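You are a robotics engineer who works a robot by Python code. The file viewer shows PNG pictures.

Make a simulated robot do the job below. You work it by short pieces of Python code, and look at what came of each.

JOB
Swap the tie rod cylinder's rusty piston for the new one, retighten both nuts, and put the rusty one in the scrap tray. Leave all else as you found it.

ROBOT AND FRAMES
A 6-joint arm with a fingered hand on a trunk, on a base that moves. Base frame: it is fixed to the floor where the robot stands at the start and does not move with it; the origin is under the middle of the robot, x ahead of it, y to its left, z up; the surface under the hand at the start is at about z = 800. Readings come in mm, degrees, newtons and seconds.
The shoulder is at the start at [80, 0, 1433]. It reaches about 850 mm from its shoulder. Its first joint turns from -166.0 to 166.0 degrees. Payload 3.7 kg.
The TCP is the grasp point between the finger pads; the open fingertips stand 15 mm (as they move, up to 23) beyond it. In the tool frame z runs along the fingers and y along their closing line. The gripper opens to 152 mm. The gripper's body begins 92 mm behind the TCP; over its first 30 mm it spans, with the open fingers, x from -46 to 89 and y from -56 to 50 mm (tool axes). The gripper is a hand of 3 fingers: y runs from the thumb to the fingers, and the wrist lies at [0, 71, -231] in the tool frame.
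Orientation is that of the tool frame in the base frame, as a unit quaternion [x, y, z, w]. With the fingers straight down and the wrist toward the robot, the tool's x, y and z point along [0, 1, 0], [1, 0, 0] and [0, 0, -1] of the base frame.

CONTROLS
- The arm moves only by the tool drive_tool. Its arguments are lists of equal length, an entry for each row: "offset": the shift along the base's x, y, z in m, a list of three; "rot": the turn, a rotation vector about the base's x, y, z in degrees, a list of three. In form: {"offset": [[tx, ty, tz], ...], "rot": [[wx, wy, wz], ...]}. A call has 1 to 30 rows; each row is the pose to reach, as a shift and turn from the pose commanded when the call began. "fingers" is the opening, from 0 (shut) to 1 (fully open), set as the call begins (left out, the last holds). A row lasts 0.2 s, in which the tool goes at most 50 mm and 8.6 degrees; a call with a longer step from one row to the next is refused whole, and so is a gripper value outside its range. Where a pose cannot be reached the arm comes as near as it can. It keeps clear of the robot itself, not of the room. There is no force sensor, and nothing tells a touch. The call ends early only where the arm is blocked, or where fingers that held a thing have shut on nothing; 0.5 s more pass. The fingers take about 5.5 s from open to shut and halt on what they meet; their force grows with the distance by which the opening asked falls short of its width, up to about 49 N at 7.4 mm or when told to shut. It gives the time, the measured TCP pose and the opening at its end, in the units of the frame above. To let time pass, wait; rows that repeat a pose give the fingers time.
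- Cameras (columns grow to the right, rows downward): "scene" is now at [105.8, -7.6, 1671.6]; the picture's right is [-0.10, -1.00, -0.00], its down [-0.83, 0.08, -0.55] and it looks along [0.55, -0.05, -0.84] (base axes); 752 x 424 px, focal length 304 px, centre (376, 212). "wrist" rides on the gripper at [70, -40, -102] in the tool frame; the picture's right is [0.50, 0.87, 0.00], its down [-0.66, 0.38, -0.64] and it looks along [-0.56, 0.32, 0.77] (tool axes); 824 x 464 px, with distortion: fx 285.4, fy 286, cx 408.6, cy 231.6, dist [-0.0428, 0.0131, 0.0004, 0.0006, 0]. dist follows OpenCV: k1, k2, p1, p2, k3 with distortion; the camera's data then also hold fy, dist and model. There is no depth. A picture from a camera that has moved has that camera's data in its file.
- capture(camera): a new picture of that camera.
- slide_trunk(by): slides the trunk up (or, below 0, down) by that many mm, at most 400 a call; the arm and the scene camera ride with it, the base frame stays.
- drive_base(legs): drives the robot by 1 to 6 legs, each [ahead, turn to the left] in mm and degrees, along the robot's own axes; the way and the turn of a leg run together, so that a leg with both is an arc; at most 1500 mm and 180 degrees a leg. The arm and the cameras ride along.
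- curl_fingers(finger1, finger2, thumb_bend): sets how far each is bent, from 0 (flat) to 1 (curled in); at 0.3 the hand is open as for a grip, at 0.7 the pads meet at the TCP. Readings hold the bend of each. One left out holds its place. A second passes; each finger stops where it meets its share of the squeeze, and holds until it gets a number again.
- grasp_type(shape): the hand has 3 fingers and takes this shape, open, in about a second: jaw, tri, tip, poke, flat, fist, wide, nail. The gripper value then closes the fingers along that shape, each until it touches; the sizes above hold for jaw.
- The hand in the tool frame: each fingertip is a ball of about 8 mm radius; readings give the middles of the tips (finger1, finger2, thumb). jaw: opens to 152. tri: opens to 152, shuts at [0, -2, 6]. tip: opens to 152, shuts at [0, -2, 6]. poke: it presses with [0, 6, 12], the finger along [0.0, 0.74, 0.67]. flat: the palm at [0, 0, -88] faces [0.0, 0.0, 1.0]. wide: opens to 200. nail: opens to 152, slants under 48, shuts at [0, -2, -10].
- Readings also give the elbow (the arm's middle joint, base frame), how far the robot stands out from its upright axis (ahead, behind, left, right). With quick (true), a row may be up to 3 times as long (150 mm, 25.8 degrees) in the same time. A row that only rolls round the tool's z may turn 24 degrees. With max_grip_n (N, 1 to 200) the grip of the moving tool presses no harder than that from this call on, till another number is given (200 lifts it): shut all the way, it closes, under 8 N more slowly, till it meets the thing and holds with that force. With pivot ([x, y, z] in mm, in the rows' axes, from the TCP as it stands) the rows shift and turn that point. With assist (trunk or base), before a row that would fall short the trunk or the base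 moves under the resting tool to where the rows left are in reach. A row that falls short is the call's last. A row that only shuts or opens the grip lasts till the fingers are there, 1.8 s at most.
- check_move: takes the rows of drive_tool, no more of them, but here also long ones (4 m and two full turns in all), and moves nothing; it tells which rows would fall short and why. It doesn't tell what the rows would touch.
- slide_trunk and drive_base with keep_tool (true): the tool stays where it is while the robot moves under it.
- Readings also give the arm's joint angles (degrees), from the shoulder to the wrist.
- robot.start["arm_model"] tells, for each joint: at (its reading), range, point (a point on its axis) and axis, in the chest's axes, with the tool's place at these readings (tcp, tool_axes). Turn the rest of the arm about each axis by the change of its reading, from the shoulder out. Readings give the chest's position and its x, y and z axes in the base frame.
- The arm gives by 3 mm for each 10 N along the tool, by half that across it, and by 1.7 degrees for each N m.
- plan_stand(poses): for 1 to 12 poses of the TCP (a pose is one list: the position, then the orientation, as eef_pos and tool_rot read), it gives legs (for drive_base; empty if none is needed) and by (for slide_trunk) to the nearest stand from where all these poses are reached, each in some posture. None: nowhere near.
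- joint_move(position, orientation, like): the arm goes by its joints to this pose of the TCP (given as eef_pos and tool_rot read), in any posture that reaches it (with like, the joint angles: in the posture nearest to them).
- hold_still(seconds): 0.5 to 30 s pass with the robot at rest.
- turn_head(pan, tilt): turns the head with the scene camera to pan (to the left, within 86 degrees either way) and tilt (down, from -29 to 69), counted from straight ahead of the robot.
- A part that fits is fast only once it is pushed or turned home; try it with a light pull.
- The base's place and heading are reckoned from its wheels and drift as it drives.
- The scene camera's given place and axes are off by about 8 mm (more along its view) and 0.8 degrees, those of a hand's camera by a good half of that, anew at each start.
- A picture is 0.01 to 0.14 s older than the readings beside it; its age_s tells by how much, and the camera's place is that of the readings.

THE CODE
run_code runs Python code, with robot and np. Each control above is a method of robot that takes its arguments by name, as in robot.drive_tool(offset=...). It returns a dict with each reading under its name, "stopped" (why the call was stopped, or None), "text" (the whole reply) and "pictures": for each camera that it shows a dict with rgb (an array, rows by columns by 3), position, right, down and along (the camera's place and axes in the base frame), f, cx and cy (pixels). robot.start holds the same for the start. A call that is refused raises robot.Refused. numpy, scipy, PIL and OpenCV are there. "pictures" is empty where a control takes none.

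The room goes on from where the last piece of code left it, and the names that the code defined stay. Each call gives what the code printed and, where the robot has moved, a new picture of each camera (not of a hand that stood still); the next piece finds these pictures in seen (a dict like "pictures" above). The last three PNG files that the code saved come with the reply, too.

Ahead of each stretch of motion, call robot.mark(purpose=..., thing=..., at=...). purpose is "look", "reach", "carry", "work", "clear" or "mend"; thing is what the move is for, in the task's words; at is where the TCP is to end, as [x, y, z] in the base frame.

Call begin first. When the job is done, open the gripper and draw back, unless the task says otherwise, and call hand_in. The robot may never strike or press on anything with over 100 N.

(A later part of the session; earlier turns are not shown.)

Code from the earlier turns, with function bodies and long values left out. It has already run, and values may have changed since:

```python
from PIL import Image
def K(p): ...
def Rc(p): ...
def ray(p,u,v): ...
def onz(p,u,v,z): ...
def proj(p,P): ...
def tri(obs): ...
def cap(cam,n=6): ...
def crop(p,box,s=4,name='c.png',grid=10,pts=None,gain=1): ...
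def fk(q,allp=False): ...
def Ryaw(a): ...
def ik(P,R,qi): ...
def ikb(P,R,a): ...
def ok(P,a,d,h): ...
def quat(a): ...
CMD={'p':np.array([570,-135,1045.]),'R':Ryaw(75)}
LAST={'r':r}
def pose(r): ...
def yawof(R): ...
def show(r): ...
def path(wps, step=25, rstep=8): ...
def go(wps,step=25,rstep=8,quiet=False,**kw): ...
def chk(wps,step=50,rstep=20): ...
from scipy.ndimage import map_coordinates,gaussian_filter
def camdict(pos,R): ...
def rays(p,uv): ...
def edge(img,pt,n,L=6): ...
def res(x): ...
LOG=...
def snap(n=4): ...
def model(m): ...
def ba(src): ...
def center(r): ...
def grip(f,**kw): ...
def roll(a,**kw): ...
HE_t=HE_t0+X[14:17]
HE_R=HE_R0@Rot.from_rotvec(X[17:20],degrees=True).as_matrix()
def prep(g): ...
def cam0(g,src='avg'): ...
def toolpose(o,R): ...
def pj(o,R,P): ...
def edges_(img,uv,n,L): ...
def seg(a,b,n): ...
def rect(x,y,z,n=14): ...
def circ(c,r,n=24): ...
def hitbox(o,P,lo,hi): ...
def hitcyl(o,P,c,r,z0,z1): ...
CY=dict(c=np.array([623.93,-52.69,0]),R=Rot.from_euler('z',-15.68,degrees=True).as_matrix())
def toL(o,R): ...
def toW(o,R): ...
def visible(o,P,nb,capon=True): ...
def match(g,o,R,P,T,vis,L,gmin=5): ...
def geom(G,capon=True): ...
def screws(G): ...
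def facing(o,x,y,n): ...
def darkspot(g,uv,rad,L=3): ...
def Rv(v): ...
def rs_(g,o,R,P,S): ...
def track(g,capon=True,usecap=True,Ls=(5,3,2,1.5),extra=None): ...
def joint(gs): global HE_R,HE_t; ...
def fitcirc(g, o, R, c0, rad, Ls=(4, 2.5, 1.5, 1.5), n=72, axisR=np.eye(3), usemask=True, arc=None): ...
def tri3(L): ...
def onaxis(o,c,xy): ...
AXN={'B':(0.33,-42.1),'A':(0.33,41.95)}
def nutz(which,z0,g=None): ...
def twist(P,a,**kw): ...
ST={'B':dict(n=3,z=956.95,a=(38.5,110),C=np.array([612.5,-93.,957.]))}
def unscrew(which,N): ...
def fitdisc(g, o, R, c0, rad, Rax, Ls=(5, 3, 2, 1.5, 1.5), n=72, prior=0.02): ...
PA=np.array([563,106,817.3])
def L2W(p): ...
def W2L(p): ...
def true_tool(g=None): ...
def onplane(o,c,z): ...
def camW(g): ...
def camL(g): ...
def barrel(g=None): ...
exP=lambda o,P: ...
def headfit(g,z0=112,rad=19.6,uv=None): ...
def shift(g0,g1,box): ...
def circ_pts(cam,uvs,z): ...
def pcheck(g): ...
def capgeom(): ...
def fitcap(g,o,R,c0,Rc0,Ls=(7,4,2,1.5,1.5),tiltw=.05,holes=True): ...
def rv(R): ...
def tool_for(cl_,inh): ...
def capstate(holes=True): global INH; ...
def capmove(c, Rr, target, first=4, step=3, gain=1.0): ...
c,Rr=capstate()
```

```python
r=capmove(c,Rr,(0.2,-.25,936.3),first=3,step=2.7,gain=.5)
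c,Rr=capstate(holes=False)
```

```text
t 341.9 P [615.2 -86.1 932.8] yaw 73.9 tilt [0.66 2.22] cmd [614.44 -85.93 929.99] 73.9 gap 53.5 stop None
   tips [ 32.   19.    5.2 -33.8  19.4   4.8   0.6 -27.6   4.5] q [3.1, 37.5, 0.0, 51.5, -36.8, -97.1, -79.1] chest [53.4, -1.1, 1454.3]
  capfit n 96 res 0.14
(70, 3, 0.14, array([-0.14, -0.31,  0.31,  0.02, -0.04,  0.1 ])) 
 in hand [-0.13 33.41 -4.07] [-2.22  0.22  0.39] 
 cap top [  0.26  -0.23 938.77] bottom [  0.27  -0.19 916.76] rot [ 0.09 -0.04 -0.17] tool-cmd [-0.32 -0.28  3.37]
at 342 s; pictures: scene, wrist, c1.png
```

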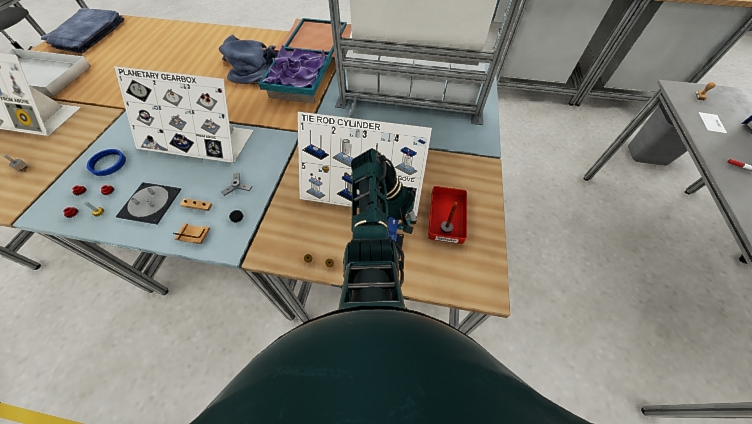

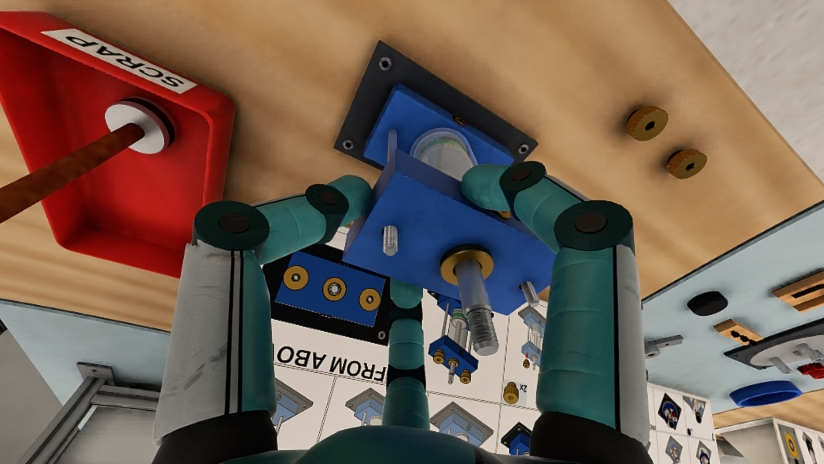

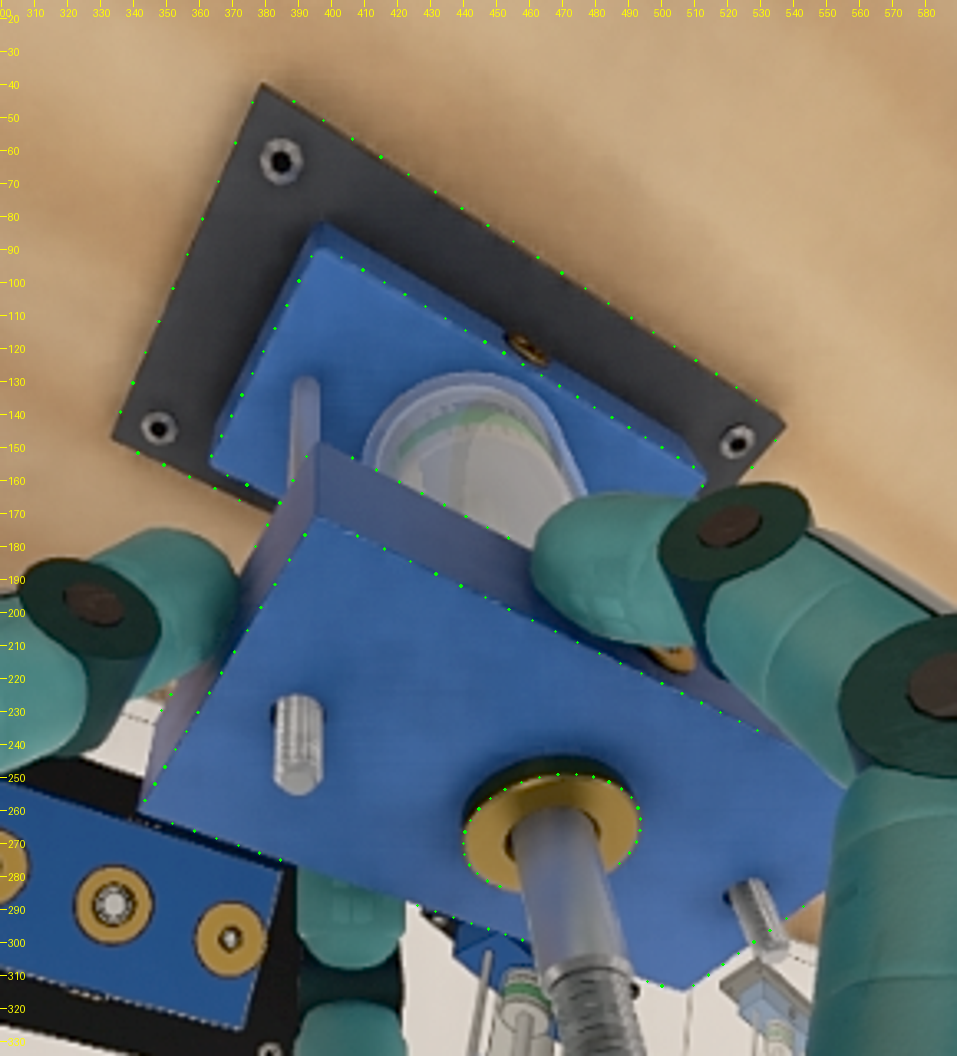

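```python
robot.mark(purpose="clear",thing="top cap",at=[614,-86,1010])
r=grip(.56);W=snap();g=LOG[-1];track(g,usecap=False);c,Rr=fitcap(g,*g['cam'],(0.3,-.1,938.3),np.eye(3),holes=False,Ls=(2,1.5,1.5));print(c,rv(Rr))
r=go([([614.4,-85,965],75,12),([613,-80,1012],82,16)]);W=snap();g=LOG[-1];track(g,usecap=False);c,Rr=fitcap(g,*g['cam'],(0.3,-.1,938.3),np.eye(3),holes=False,Ls=(2,1.5,1.5));print(c,rv(Rr))
robot.mark(purpose="reach",thing="left nut",at=PA.tolist())
r=go([([580,-20,1018],104),([565,70,1000],126),([563,104,940],138),([563,106,880],140),([563,106,840],140,14)],step=30,fingers=.25)
W=snap();g=prep(LOG[-1])
def nut_on_table(g,xy):
    prep(g);o,R=cam0(g);c,rr,_=fitcirc(g,o,R,(*xy,817),12.7,usemask=False,Ls=(5,3,1.5,1.5));p=onplane(o,c,817);P=toolpose(o,R)[0];print('nut',p,rr,'tool',P,'diff',p-P);return p-P
d=nut_on_table(g,(563,107))
```

```text
grip 0.56 t 343.4 gap 85.2 ctr [1.07 1.51 6.57] 50.8 P [614.8, -86.8, 930.2] chest [55.7, 0.2, 1453.8]
  capfit n 128 res 0.12
[  0.13  -0.41 939.07] [ 0.19 -0.08 -0.05]
t 345.0 P [ 612.3  -79.1 1013.1] yaw 82.0 tilt [ 0.23 -0.02] cmd [ 613.  -80. 1012.] 82.0 gap 85.0 stop None
   tips [ 44.1  25.7   5.8 -44.3  24.4   6.5   0.2 -49.3   5.9] q [1.1, 35.7, 0.0, 72.1, -42.1, -107.8, -96.6] chest [55.5, 0.2, 1453.8]
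  capfit n 128 res 0.09
[  0.2   -0.33 938.4 ] [ 0.1  -0.27 -0.11]
t 348.7 P [562.5 105.6 840.3] yaw 139.9 tilt [-0.15  0.06] cmd [563. 106. 840.] 140.0 gap 39.5 stop None
   tips [ 24.2  14.2   5.9 -22.8  14.1   5.9   0.  -27.4   6.4] q [-22.1, 19.9, 0.0, 61.6, -38.5, -65.8, -106.5] chest [55.7, 0.3, 1453.8]
nut [563.43 106.26 817.  ] 12.604156093851088 tool [562.77 106.65 840.99] diff [  0.66  -0.39 -23.99]
at 349 s; pictures: scene, wrist
```

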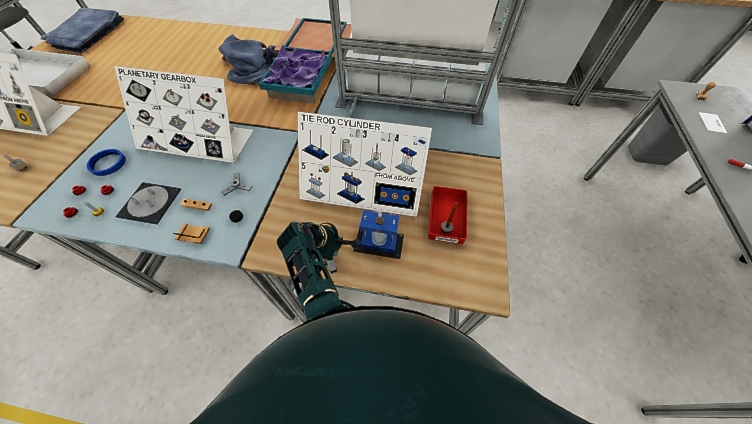

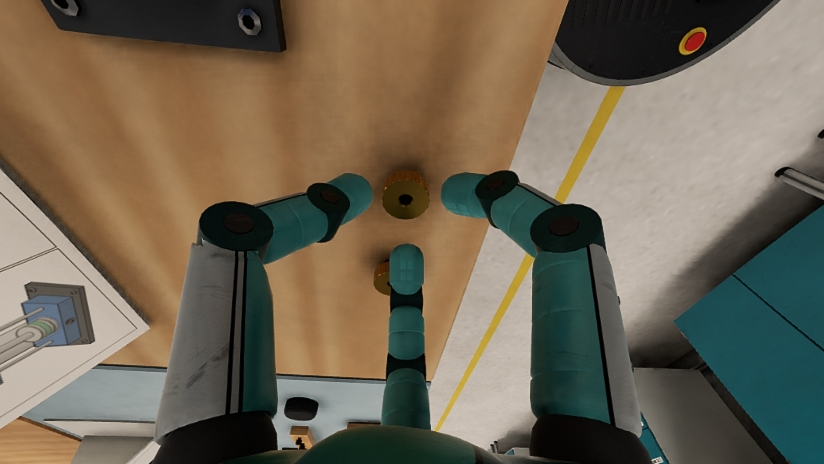

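```python
p=np.array([563.5,105.7,817.2])
r=go([(p,140)],step=7,fingers=.22);W=snap();g0=LOG[-1]
r=grip(0,max_grip_n=7);W=snap();g1=LOG[-1]
for g in (g0,g1):
    c,ax,pp=fitdisc(g,HE_t,HE_R,(0,0,1),12.65,np.eye(3));print(c,np.degrees(ax[:2]))
crop(g0['W'],(360,175,455,260),8,'c1.png',gain=1.5);crop(W,(360,175,455,260),8,'c2.png',gain=1.5)
```

```text
t 350.0 P [563.8 106.4 817.3] yaw 139.9 tilt [-0.05  0.1 ] cmd [563.5 105.7 817.2] 140.0 gap 31.9 stop None
   tips [ 22.5  12.8   6.  -20.6  12.1   6.1   0.1 -25.4   6.4] q [-22.1, 21.9, 0.0, 53.1, -40.5, -60.8, -102.0] chest [55.7, 0.2, 1453.8]
grip 0 t 351.0 gap 20.8 ctr [ 0.56 -0.72  5.87] 18.9 P [563.8, 106.6, 816.8] chest [55.9, 0.3, 1453.7]
[ 0.3  -1.21  2.1 ] [-0.44  0.52]
[ 0.6  -0.84  0.97] [-0.26  2.16]
at 351 s; pictures: scene, wrist, c1.png, c2.png
```

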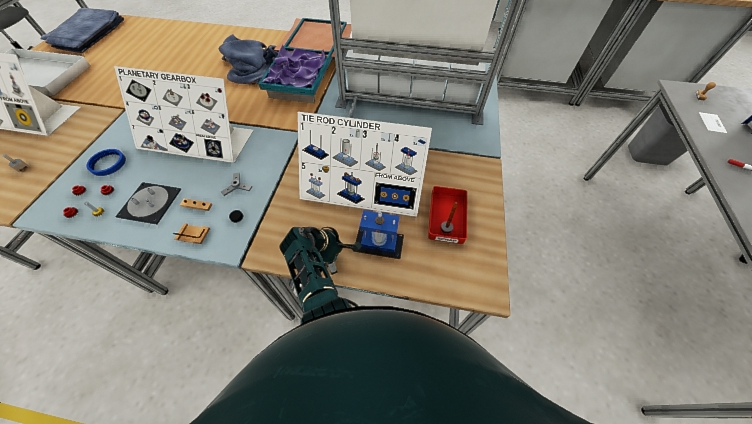

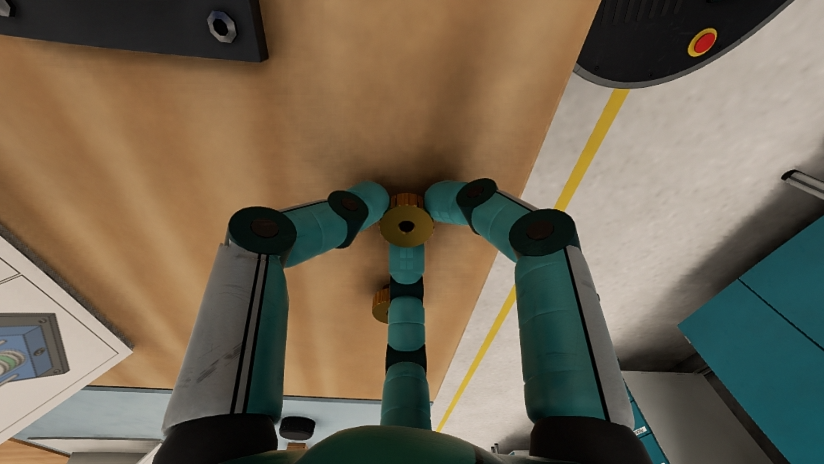

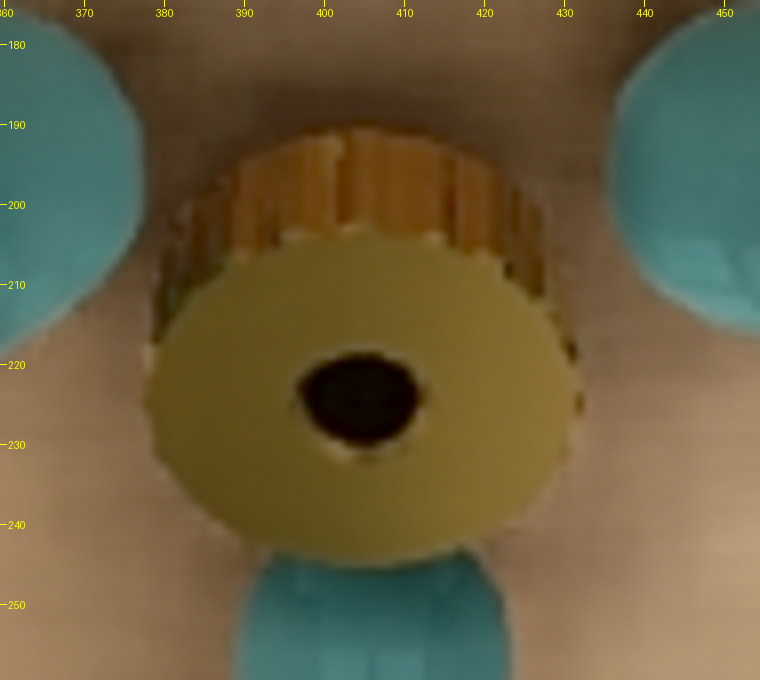

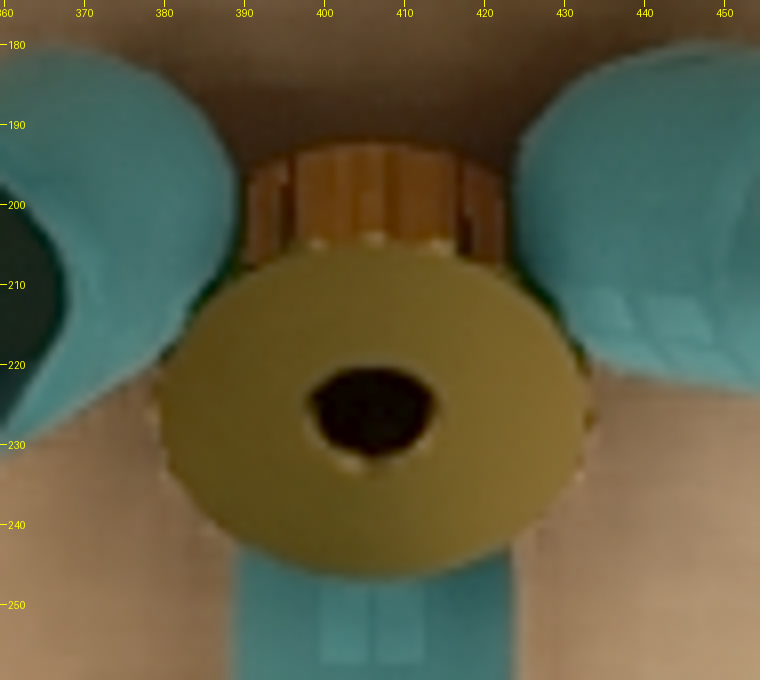

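```python
robot.mark(purpose="carry",thing="left nut",at=[635,-13.5,961])
HA=np.array([635.4,-13.6,976.])
r=go([(p+[0,0,20],140,10),([563,106,900],142),([578,85,975],150),([615,25,1002],158),(HA+[-2,4,20],164,20),(HA,166,7)],step=32)
def nutstate(which,zt=None):
    W=snap();g=LOG[-1];track(g);P,R=toolpose(*g['cam'])
    c,ax,pp=fitdisc(g,HE_t,HE_R,(0,0,1),12.65,np.eye(3))
    c2,rr,_=fitcirc(g,HE_t,HE_R,c,12.65,usemask=False,Ls=(1.5,1.5));c2=onplane(HE_t,c2,ZT if zt is None else zt)
    top=P+R@c2
    print(g['fit'],'\n disc',c,'tilt',np.degrees(ax[:2]),'fixed-z',c2,'tips',center(LAST['r'])[0],'\n top-axis',top-[*AXN[which],0],'tilt shift of foot',(R@ax*18)[:2],'tool-cmd',true_tool()[0]-CMD['p'],'z on axis %.2f lat %.2f'%nutz(which,top[2])[:2])
    crop(W,(340,130,480,270),7,'c1.png',gain=1.5,pts=pj(HE_t,HE_R,pp))
    return top-[*AXN[which],0],R@ax*18
ZT=0.6
e,f=nutstate('A')
```

```text
t 354.5 P [635.7 -14.2 975.2] yaw 165.8 tilt [0.27 0.21] cmd [635.4 -13.6 976. ] 166.0 gap 21.5 stop None
   tips [ 16.6   9.3   5.6 -16.    8.4   5.7  -0.4 -19.6   6.3] q [-0.4, 24.0, 0.0, 84.5, -9.8, -69.5, -165.2] chest [55.8, -0.1, 1453.8]
(44, 1, 0.12, array([-0.26, -0.23,  0.09,  0.07,  0.03,  0.04])) 
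 disc [ 1.89 -1.19 -0.71] tilt [-0.68 -0.21] fixed-z [ 0.93 -0.66  0.6 ] tips [ 0.56 -0.72  5.87] 
 top-axis [  0.57  -1.08 975.55] tilt shift of foot [0.12 0.35] tool-cmd [-0.72 -0.25  0.16] z on axis 974.16 lat 0.07
at 354 s; pictures: scene, wrist, c1.png
```

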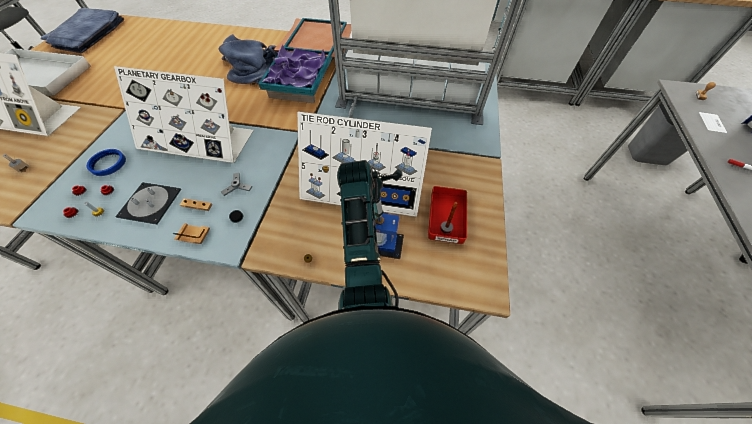

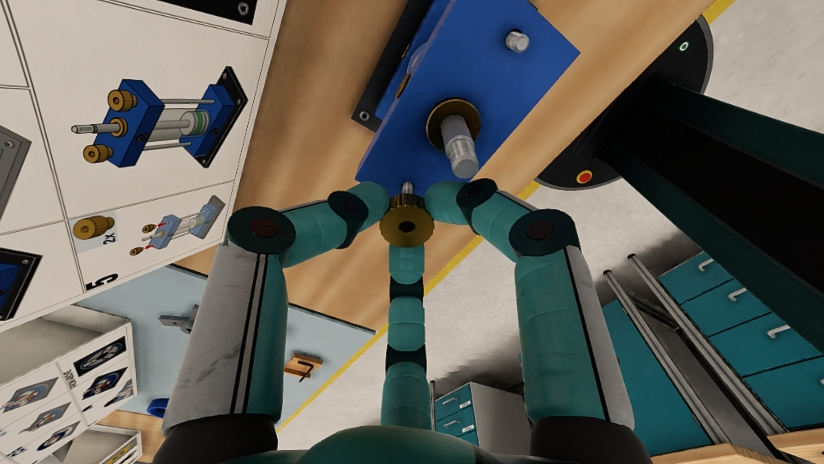

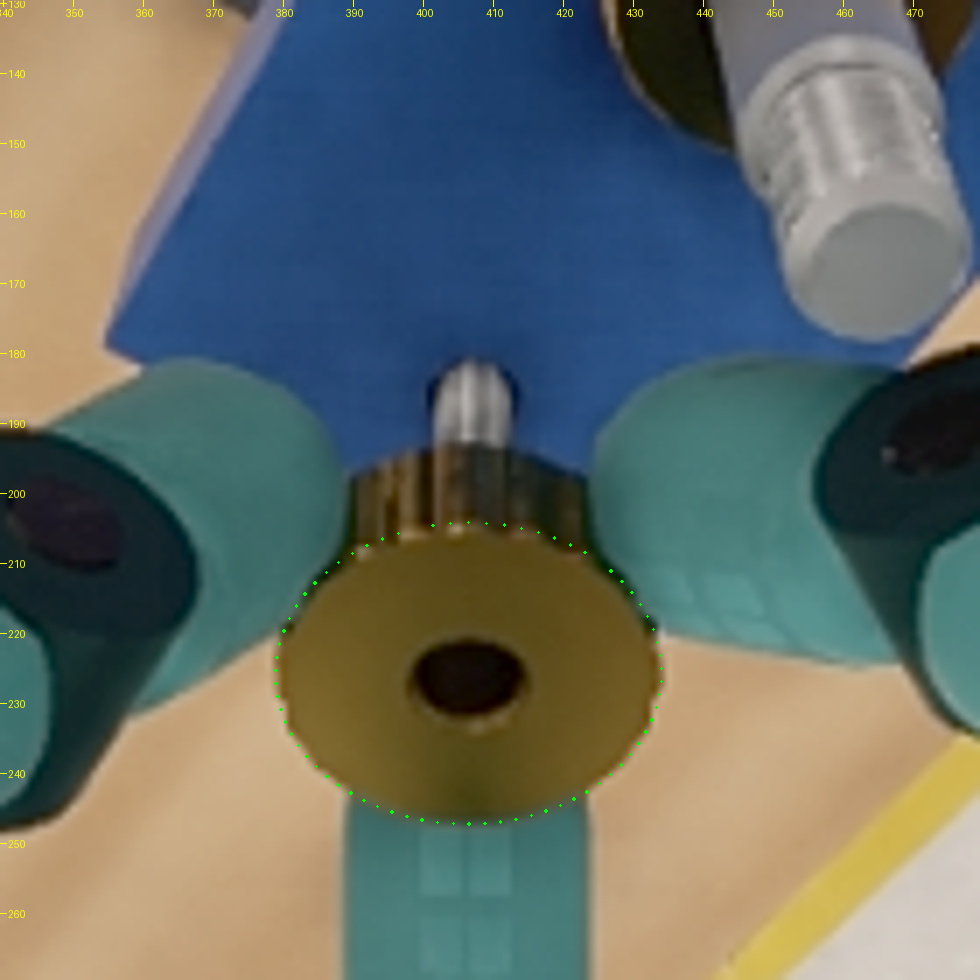

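```python
HA2=HA+CY['R']@[-.45,.65,0]
r=go([([*HA2[:2],972],167,4),([*HA2[:2],965],168,1.8)])
e,f=nutstate('A')
```

```text
t 355.9 P [635.  -12.7 964.4] yaw 167.9 tilt [0.18 0.14] cmd [635.14 -12.85 965.  ] 168.0 gap 21.5 stop None
   tips [ 16.6   9.3   5.6 -16.    8.4   5.7  -0.4 -19.6   6.3] q [-0.3, 23.6, 0.0, 82.7, -8.4, -67.1, -167.2] chest [55.7, -0.0, 1453.8]
(84, 1, 0.11, array([ 0.18,  0.11,  0.11,  0.04, -0.1 ,  0.07])) 
 disc [ 1.6  -0.98 -0.4 ] tilt [-0.96 -0.98] fixed-z [ 0.86 -0.6   0.6 ] tips [ 0.56 -0.72  5.87] 
 top-axis [ -0.28   0.73 964.3 ] tilt shift of foot [0.31 0.42] tool-cmd [-0.78  0.87 -0.1 ] z on axis 965.19 lat 0.20
at 356 s; pictures: scene, wrist, c1.png
```

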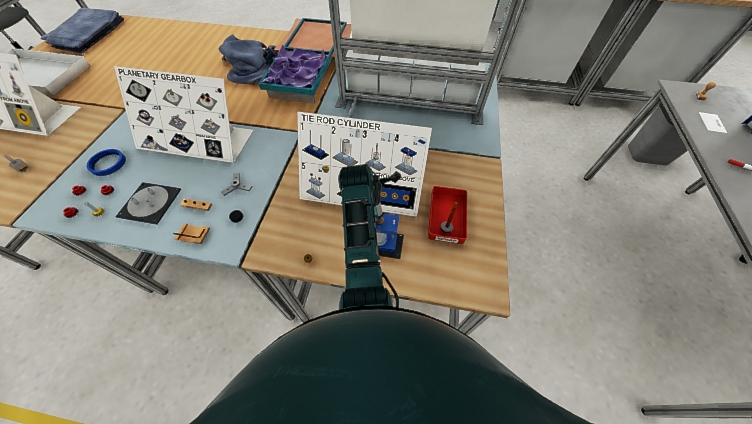

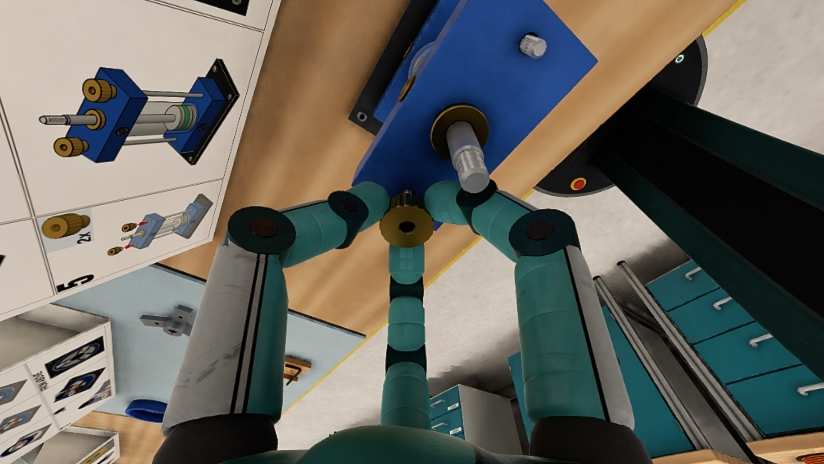

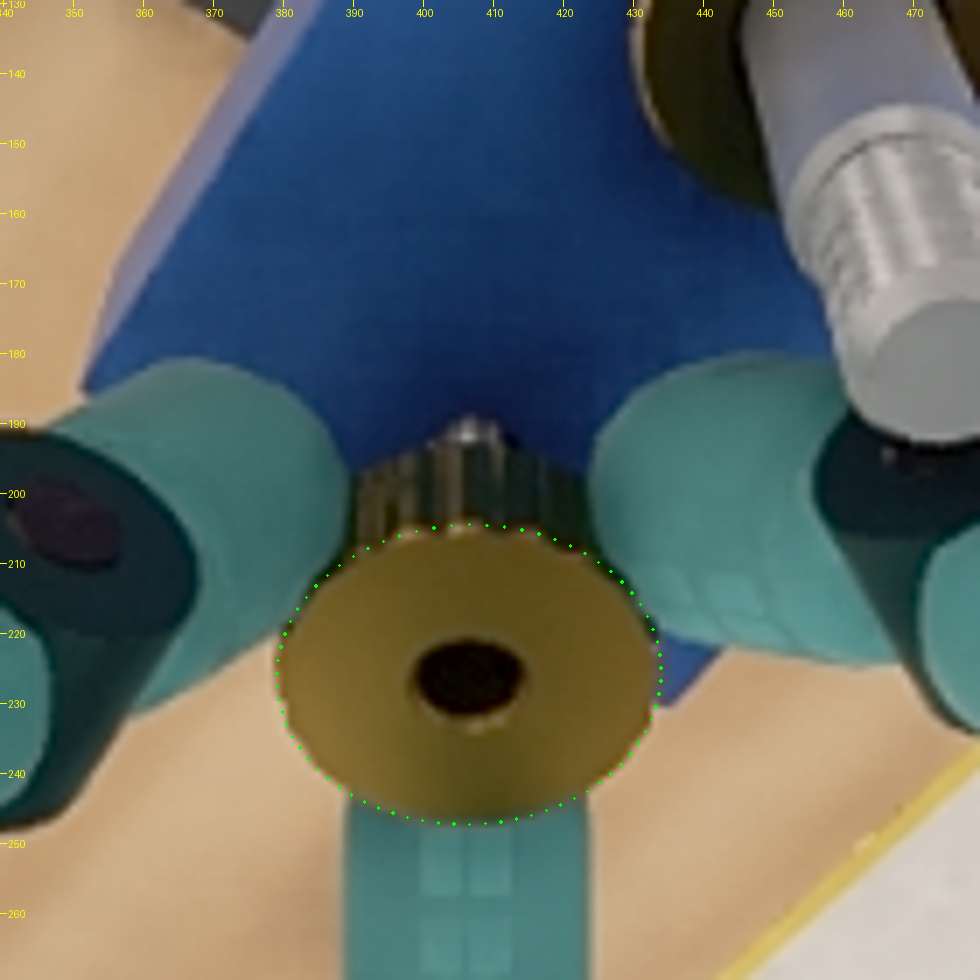

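```python
robot.mark(purpose="work",thing="left nut",at=[635,-13.3,957])
r=go([([635.3,-13.0,959.2],169,2)]);e,f=nutstate('A')
r=go([([635.9,-12.6,958.9],99.5)],rstep=12);e,f=nutstate('A')
```

```text
t 356.8 P [635.2 -13.1 961.1] yaw 168.9 tilt [0.25 0.06] cmd [635.3 -13.  959.2] 169.0 gap 21.6 stop None
   tips [ 16.6   9.3   5.6 -16.    8.4   5.7   0.3 -18.    5.9] q [0.0, 23.5, 0.0, 81.9, -7.8, -65.9, -168.2] chest [55.5, 0.6, 1454.0]
(84, 1, 0.11, array([-0.23, -0.41, -0.5 ,  0.02, -0.09,  0.1 ])) 
 disc [ 1.54 -0.92 -0.64] tilt [-0.74 -0.92] fixed-z [ 0.54 -0.45  0.6 ] tips [0.53 0.38 5.73] 
 top-axis [ -0.25   0.28 959.79] tilt shift of foot [0.33 0.36] tool-cmd [-0.96  0.23  1.2 ] z on axis 960.23 lat 0.03
t 358.4 P [635.2 -13.1 960.9] yaw 99.4 tilt [0.34 0.03] cmd [635.9 -12.6 958.9] 99.5 gap 21.7 stop None
   tips [ 16.6   9.3   5.6 -16.    8.4   5.7  -0.6 -18.3   6.3] q [-6.7, 35.4, 0.0, 61.1, -40.1, -93.0, -96.0] chest [56.1, -0.2, 1453.9]
(84, 1, 0.1, array([ 0.29, -0.16, -0.36, -0.03, -0.03,  0.04])) 
 disc [ 1.57 -1.3  -0.93] tilt [-0.02 -0.63] fixed-z [ 0.46 -0.71  0.6 ] tips [0.54 0.15 5.87] 
 top-axis [ -0.1    0.26 959.84] tilt shift of foot [ 0.24 -0.2 ] tool-cmd [-0.74 -0.07  1.54] z on axis 960.02 lat 0.21
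at 358 s; pictures: scene, wrist, c1.png
```

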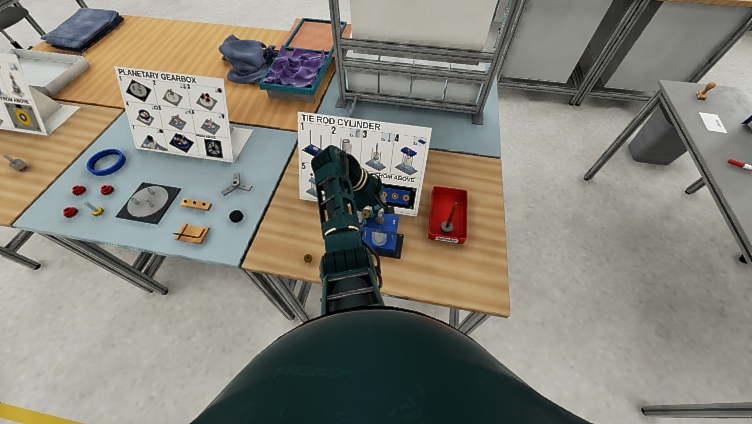

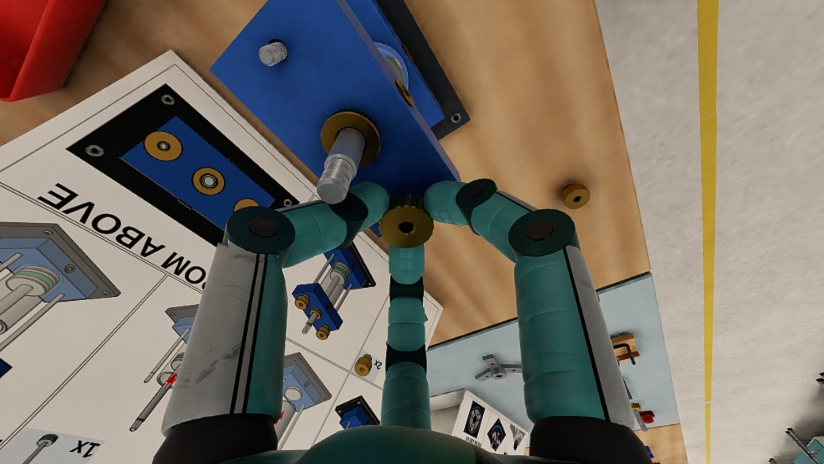

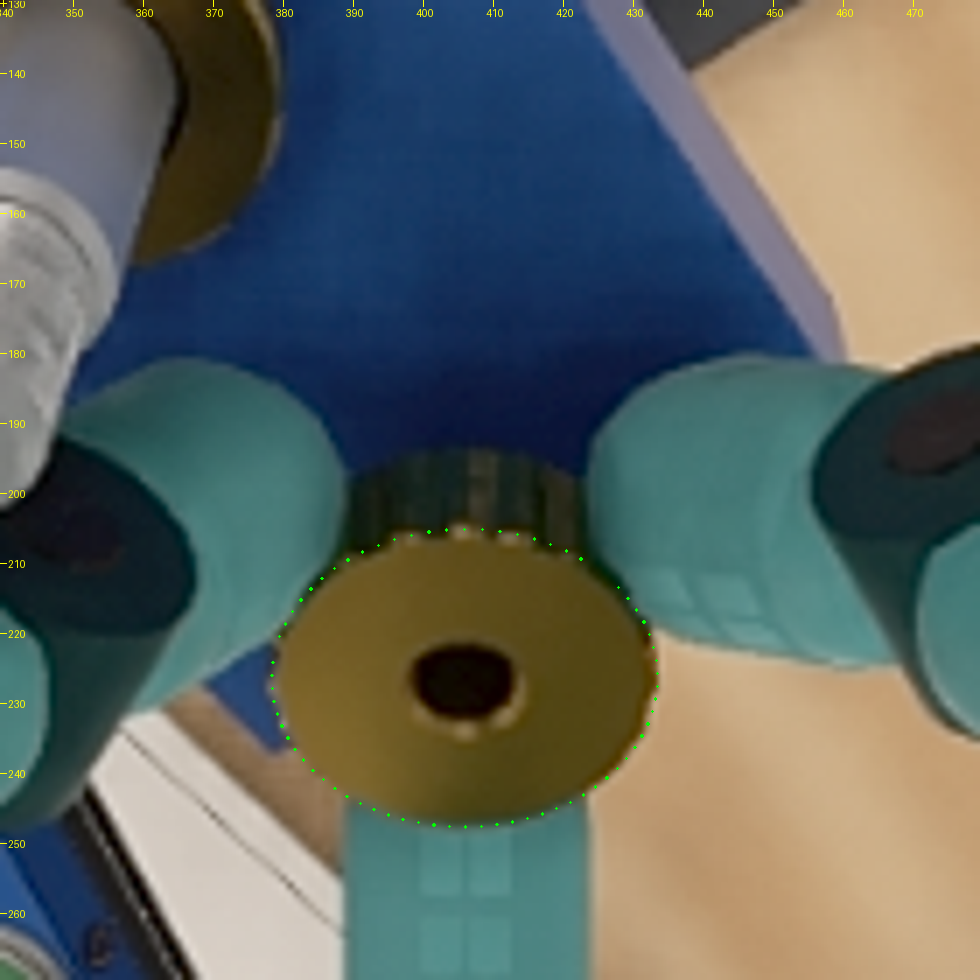

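```python
def screw(which,N,force=12,rstep=23.9,press=.6):
    s=ST[which]
    for k in range(N):
        r=go([(CMD['p'],None)],fingers=.24,quiet=True)
        P=s['C']+[0,0,s['z']-956.6]
        r=twist(P,s['a'][1])
        if r['stopped']: return
        r=go([(P,None)],fingers=0,max_grip_n=force,quiet=True); g0=r['finger_gap']; snap(2)
        r=go([(P+[0,0,-press],s['a'][0])],rstep=rstep,quiet=True); snap(2); s['n']+=1
        z,lat,rad=nutz(which,s['z']-.2); T_=true_tool()
        print(s['n'],'t',r['clock'],'gap',g0,r['finger_gap'],center(r)[0],'yaw %.2f %.2f'%(yawof(pose(r)[1]),T_[1]),'z %.2f lat %.2f rad %.2f'%(z,lat,rad),T_[0]-CMD['p'])
        if r['stopped'] or abs(z-s['z']+.2)>.7 or lat>.7: print('check'); return
        s['z']=.5*(z+s['z']-.2)
ST['A'].update(n=1,z=960.05)
screw('A',6)
```

```text
2 t 363.9 gap 20.5 20.5 [-0.07  0.09  6.13] yaw 99.29 99.42 z 959.81 lat 0.11 rad 12.75 [-1.38  0.16  0.17]
3 t 370.8 gap 23.1 23.4 [-1.05 -0.73  5.7 ] yaw 99.29 99.51 z 959.49 lat 0.04 rad 12.80 [-0.95  0.76  0.3 ]
4 t 376.5 gap 22.7 23.2 [-0.4  -0.37  5.83] yaw 99.40 99.47 z 959.30 lat 0.09 rad 12.83 [-0.69  0.01  0.15]
5 t 382.9 gap 22.3 21.9 [-0.15 -1.06  6.13] yaw 99.29 99.38 z 959.15 lat 0.10 rad 12.81 [-0.31  0.32  0.31]
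6 t 388.4 gap 22.2 21.0 [0.29 0.16 5.37] yaw 99.52 99.51 z 958.96 lat 0.11 rad 12.80 [-0.38 -0.4   0.45]
7 t 394.1 gap 23.1 22.9 [-0.46 -0.41  6.03] yaw 99.64 99.51 z 958.95 lat 0.08 rad 12.71 [-1.18  0.74  1.2 ]
at 394 s; pictures: scene, wrist
```

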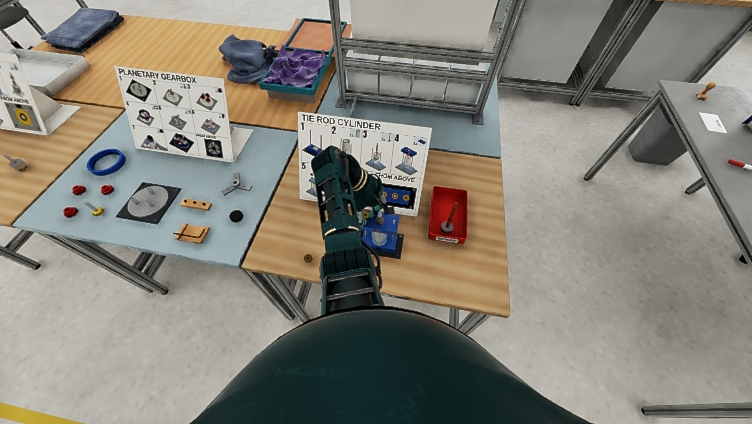

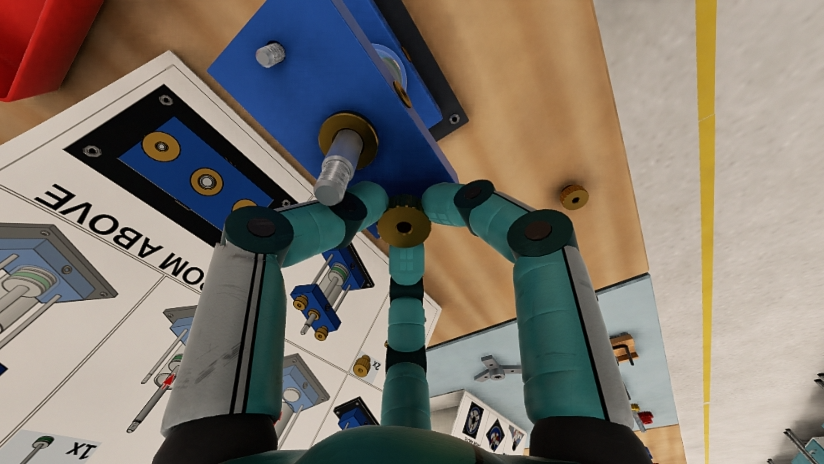

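```python
screw('A',12,press=.3)
```

```text
8 t 400.1 gap 23.4 22.9 [0.13 0.41 5.93] yaw 99.40 99.44 z 958.66 lat 0.00 rad 12.75 [-0.47 -0.39  0.61]
9 t 405.3 gap 23.3 22.7 [-0.16  0.08  5.43] yaw 99.40 99.46 z 958.38 lat 0.04 rad 12.78 [-0.39  0.11  0.27]
10 t 411.0 gap 22.7 22.3 [-0.83 -0.78  5.8 ] yaw 99.29 99.38 z 958.43 lat 0.09 rad 12.72 [-0.83  0.76  0.46]
11 t 416.1 gap 22.1 22.3 [-0.57  0.86  6.13] yaw 99.64 99.75 z 958.11 lat 0.06 rad 12.68 [-0.78 -0.79  0.86]
12 t 421.9 gap 22.1 22.7 [-0.34 -0.8   5.5 ] yaw 99.40 99.51 z 958.06 lat 0.18 rad 12.73 [-0.22  0.6   0.05]
13 t 428.2 gap 22.0 22.0 [-1.06 -1.08  5.63] yaw 99.40 99.51 z 957.83 lat 0.03 rad 12.75 [-1.26  0.6   0.41]
14 t 433.1 gap 21.8 22.1 [-0.27 -0.08  5.97] yaw 99.29 99.47 z 957.60 lat 0.02 rad 12.70 [-0.73 -0.52  0.78]
15 t 438.6 gap 24.1 23.1 [-0.87 -1.16  5.73] yaw 99.29 99.36 z 953.90 lat 0.20 rad 12.21 [-0.24  2.4  -5.76]
check
at 439 s; pictures: scene, wrist
```

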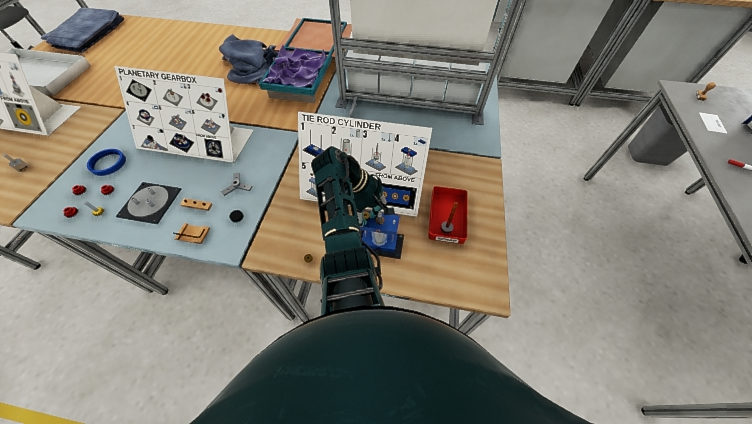

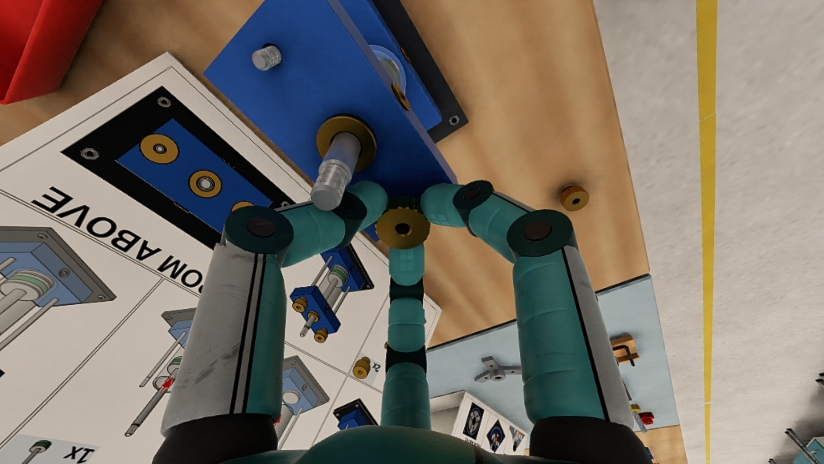

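```python
def nutz(which,z0,g=None):
    g=LOG[-1] if g is None else g; best=None
    for Ls in ((5,3,2,1.5),(3,2,1.5),(2,2,1.5,1.5)):
        track(g,Ls=Ls); sc=np.linalg.norm(g['fit'][3][:3])/3-g['fit'][0]/20
        if best is None or sc<best[0]: best=(sc,{k:g[k] for k in('cam','m','s','fit')})
    g.update(best[1]); o,R=g['cam']
    c,rad,_=fitcirc(g,o,R,(*AXN[which],z0),12.7,usemask=False,Ls=(5,3,1.5,1.5)); p=onaxis(o,c,AXN[which]); g['nut']=p
    return p[2],np.hypot(*(p[:2]-AXN[which])),rad
print(nutz('A',957.4),LOG[-1]['fit'],LAST['r']['eef_pos'])
def unwrap(g,which,z0,r0=10.5,r1=14.5):
    nutz(which,z0,g);o,R=g['cam'];p=g['nut'];th=np.radians(np.arange(0,360,.5));rr=np.arange(r0,r1,.1)
    P=p+np.stack([np.outer(rr,np.cos(th)),np.outer(rr,np.sin(th)),np.zeros((len(rr),len(th)))],-1).reshape(-1,3);uv=pj(o,R,P)
    a=g['W']['rgb'].astype(float);return np.stack([map_coordinates(a[...,c],[uv[:,1],uv[:,0]],order=3) for c in range(3)],-1).reshape(len(rr),len(th),3)
im=np.vstack([unwrap(g,'A',957.5) for g in LOG[-8:]]);Image.fromarray((255*(np.clip(im,0,255)/255)**.55).astype(np.uint8)).resize((1440,640),Image.BICUBIC).save('c1.png')
```

```text
(np.float64(957.3023953085274), np.float64(0.039284701154557296), np.float64(12.787469625885045)) (90, 1, 0.17, array([ 0.85, -0.63,  0.11, -0.07, -0.04,  0.14])) [632.9, -11.5, 958.5]
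at 439 s; pictures: c1.png
```

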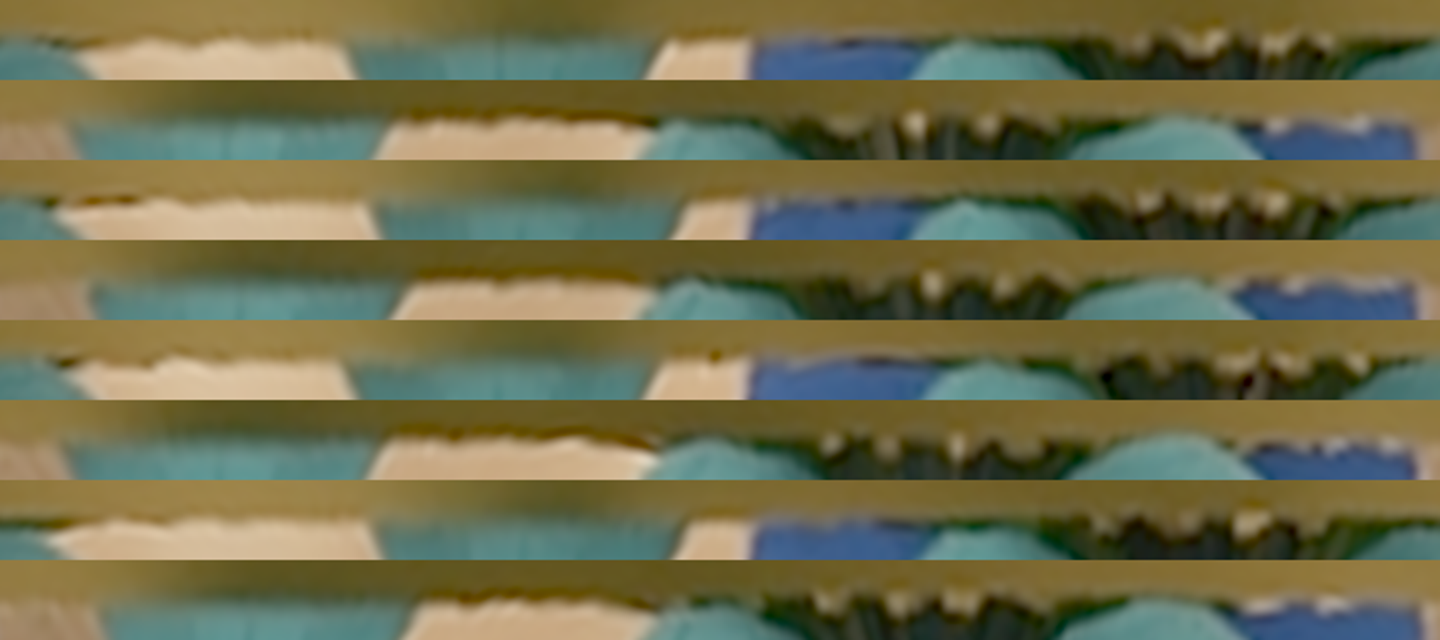

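```python
def phase(g,which,z0):
    im=unwrap(g,which,z0,12.4,13.4)[...,0];sg=np.sqrt(np.clip(im,0,None)).mean(0);sg=sg-gaussian_filter(sg,20,mode='wrap')
    th=np.arange(0,360,.5);o=g['cam'][0];az=np.degrees(np.arctan2(o[1]-g['nut'][1],o[0]-g['nut'][0]));d=(th-az+180)%360-180
    w=np.clip(np.cos(np.radians(d)*90/42),0,None)*(abs(d)<42);F_=(sg*w*np.exp(1j*22*np.radians(th))).sum()/w.sum()
    return round(float(np.degrees(np.angle(F_))/22%(360/22)),1),round(float(abs(F_)),2)
print([phase(g,'A',957.5) for g in LOG[-8:]])
ST['A']['z']=957.35
screw('A',5,press=.3)
print([phase(g,'A',956.8) for g in LOG[-10:]])
```

```text
[(6.1, 0.92), (16.4, 0.86), (7.2, 0.86), (4.8, 0.89), (12.3, 0.88), (10.0, 0.97), (0.4, 0.92), (12.1, 1.03)]
16 t 444.9 gap 22.0 21.0 [-0.93 -0.4   5.93] yaw 99.29 99.65 z 957.27 lat 0.09 rad 12.70 [-0.97  0.14  0.79]
17 t 450.1 gap 21.5 22.6 [-0.02 -0.06  5.23] yaw 99.40 99.54 z 956.88 lat 0.03 rad 12.73 [-0.12 -0.18  0.5 ]
18 t 456.1 gap 22.5 22.5 [-0.78 -0.77  6.07] yaw 99.18 99.34 z 956.78 lat 0.08 rad 12.76 [-0.8   0.7   0.86]
19 t 461.1 gap 23.8 22.4 [-0.77 -0.86  5.53] yaw 99.64 99.65 z 956.74 lat 0.09 rad 12.68 [-0.77  0.1   1.48]
20 t 466.4 gap 20.9 20.4 [-0.01 -0.13  6.13] yaw 99.18 99.31 z 956.57 lat 0.19 rad 12.75 [-0.47  0.36 -0.44]
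[(3.6, 0.96), (15.4, 0.78), (4.8, 1.03), (3.2, 0.86), (10.0, 0.99), (8.7, 1.01), (14.2, 1.06), (9.0, 0.78), (15.7, 0.78), (10.8, 0.88)]
at 466 s; pictures: scene, wrist
```

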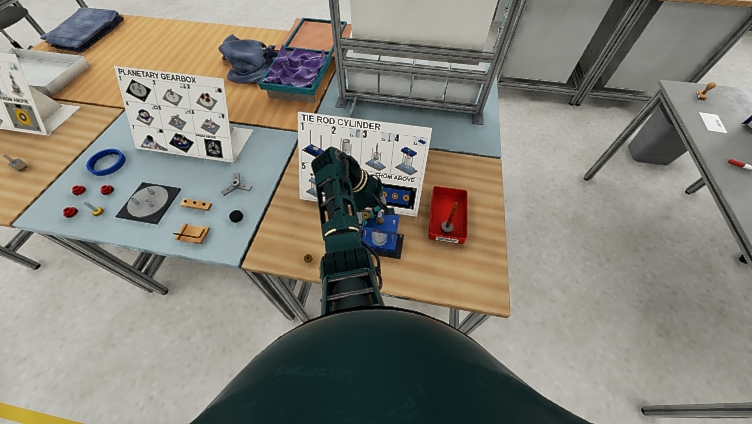

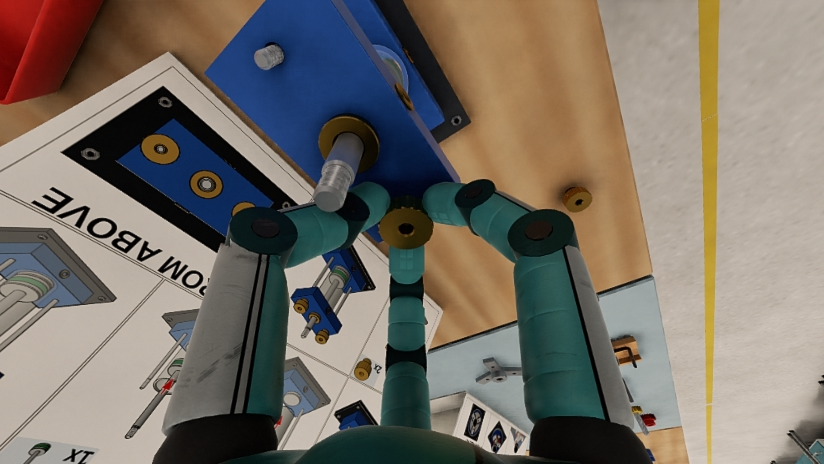

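```python
def phase(g,which,z0):
    im=unwrap(g,which,z0,12.4,13.4)[...,0];sg=np.sqrt(np.clip(im,0,None)).mean(0);sg=sg-gaussian_filter(sg,20,mode='wrap')
    th=np.arange(0,360,.5);o=g['cam'][0];az=np.degrees(np.arctan2(o[1]-g['nut'][1],o[0]-g['nut'][0]));d=(th-az+180)%360-180
    w=np.clip(np.cos(np.radians(d)*90/42),0,None)*(abs(d)<42);F_=(sg*w*np.exp(1j*20*np.radians(th))).sum()/w.sum()
    return round(float(np.degrees(np.angle(F_))/20%18),1),round(float(abs(F_)),2)
print([phase(g,'A',956.8) for g in LOG[-10:]])
ST['A']['a']=(105,168)
screw('A',1,force=30,rstep=10.6,press=.1);print([phase(g,'A',956.4) for g in LOG[-3:]])
```

```text
[(9.6, 0.95), (11.4, 0.79), (10.9, 0.99), (16.0, 0.84), (16.8, 0.88), (4.3, 1.0), (3.3, 1.0), (4.9, 0.74), (4.9, 0.85), (6.7, 0.9)]
21 t 472.8 gap 21.0 20.2 [ 0.43 -0.94  5.73] yaw 105.06 104.99 z 956.22 lat 0.41 rad 12.72 [ 0.22 -0.19 -0.07]
[(6.7, 0.9), (9.4, 1.01), (1.7, 0.87)]
at 473 s; pictures: scene, wrist
```

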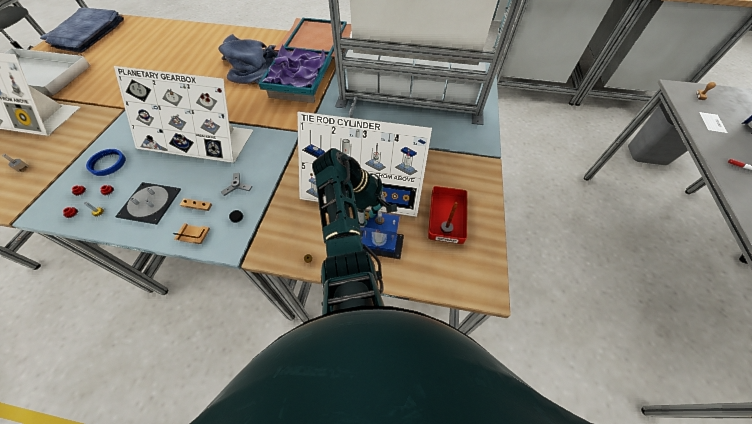

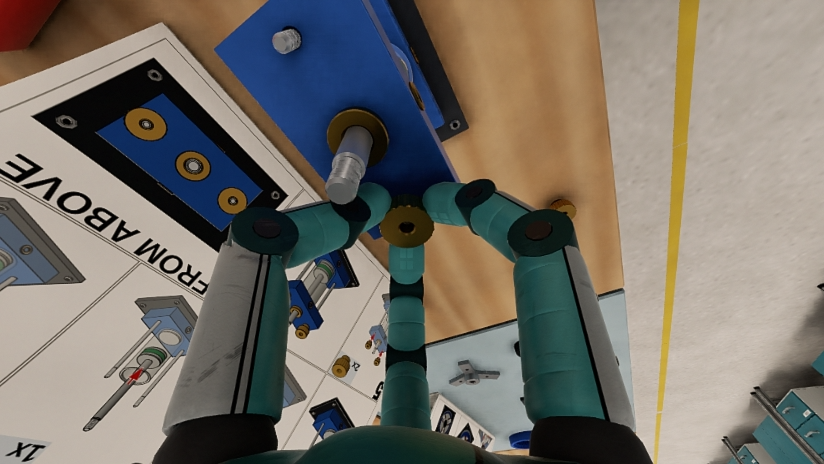

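```python
screw('A',1,force=30,rstep=10.6,press=.1);print([phase(g,'A',956.3) for g in LOG[-3:]]);show(LAST['r'])
```

```text
22 t 479.6 gap 22.3 22.9 [-0.02 -0.09  4.5 ] yaw 105.06 104.95 z 956.20 lat 0.37 rad 12.74 [ 0.1  -0.46  0.64]
[(1.7, 0.87), (4.1, 0.94), (14.6, 0.99)]
t 479.6 P [636.  -12.4 957.2] yaw 105.1 tilt [-0.08 -0.24] cmd [635.3  -13.1  956.56] 105.0 gap 22.9 stop None
   tips [ 14.3   9.1   4.7 -14.2   9.3   4.4  -0.2 -17.1   4.4] q [-6.7, 34.1, 0.0, 62.7, -39.7, -89.9, -100.8] chest [56.6, -0.4, 1454.7]
at 480 s; pictures: scene, wrist
```

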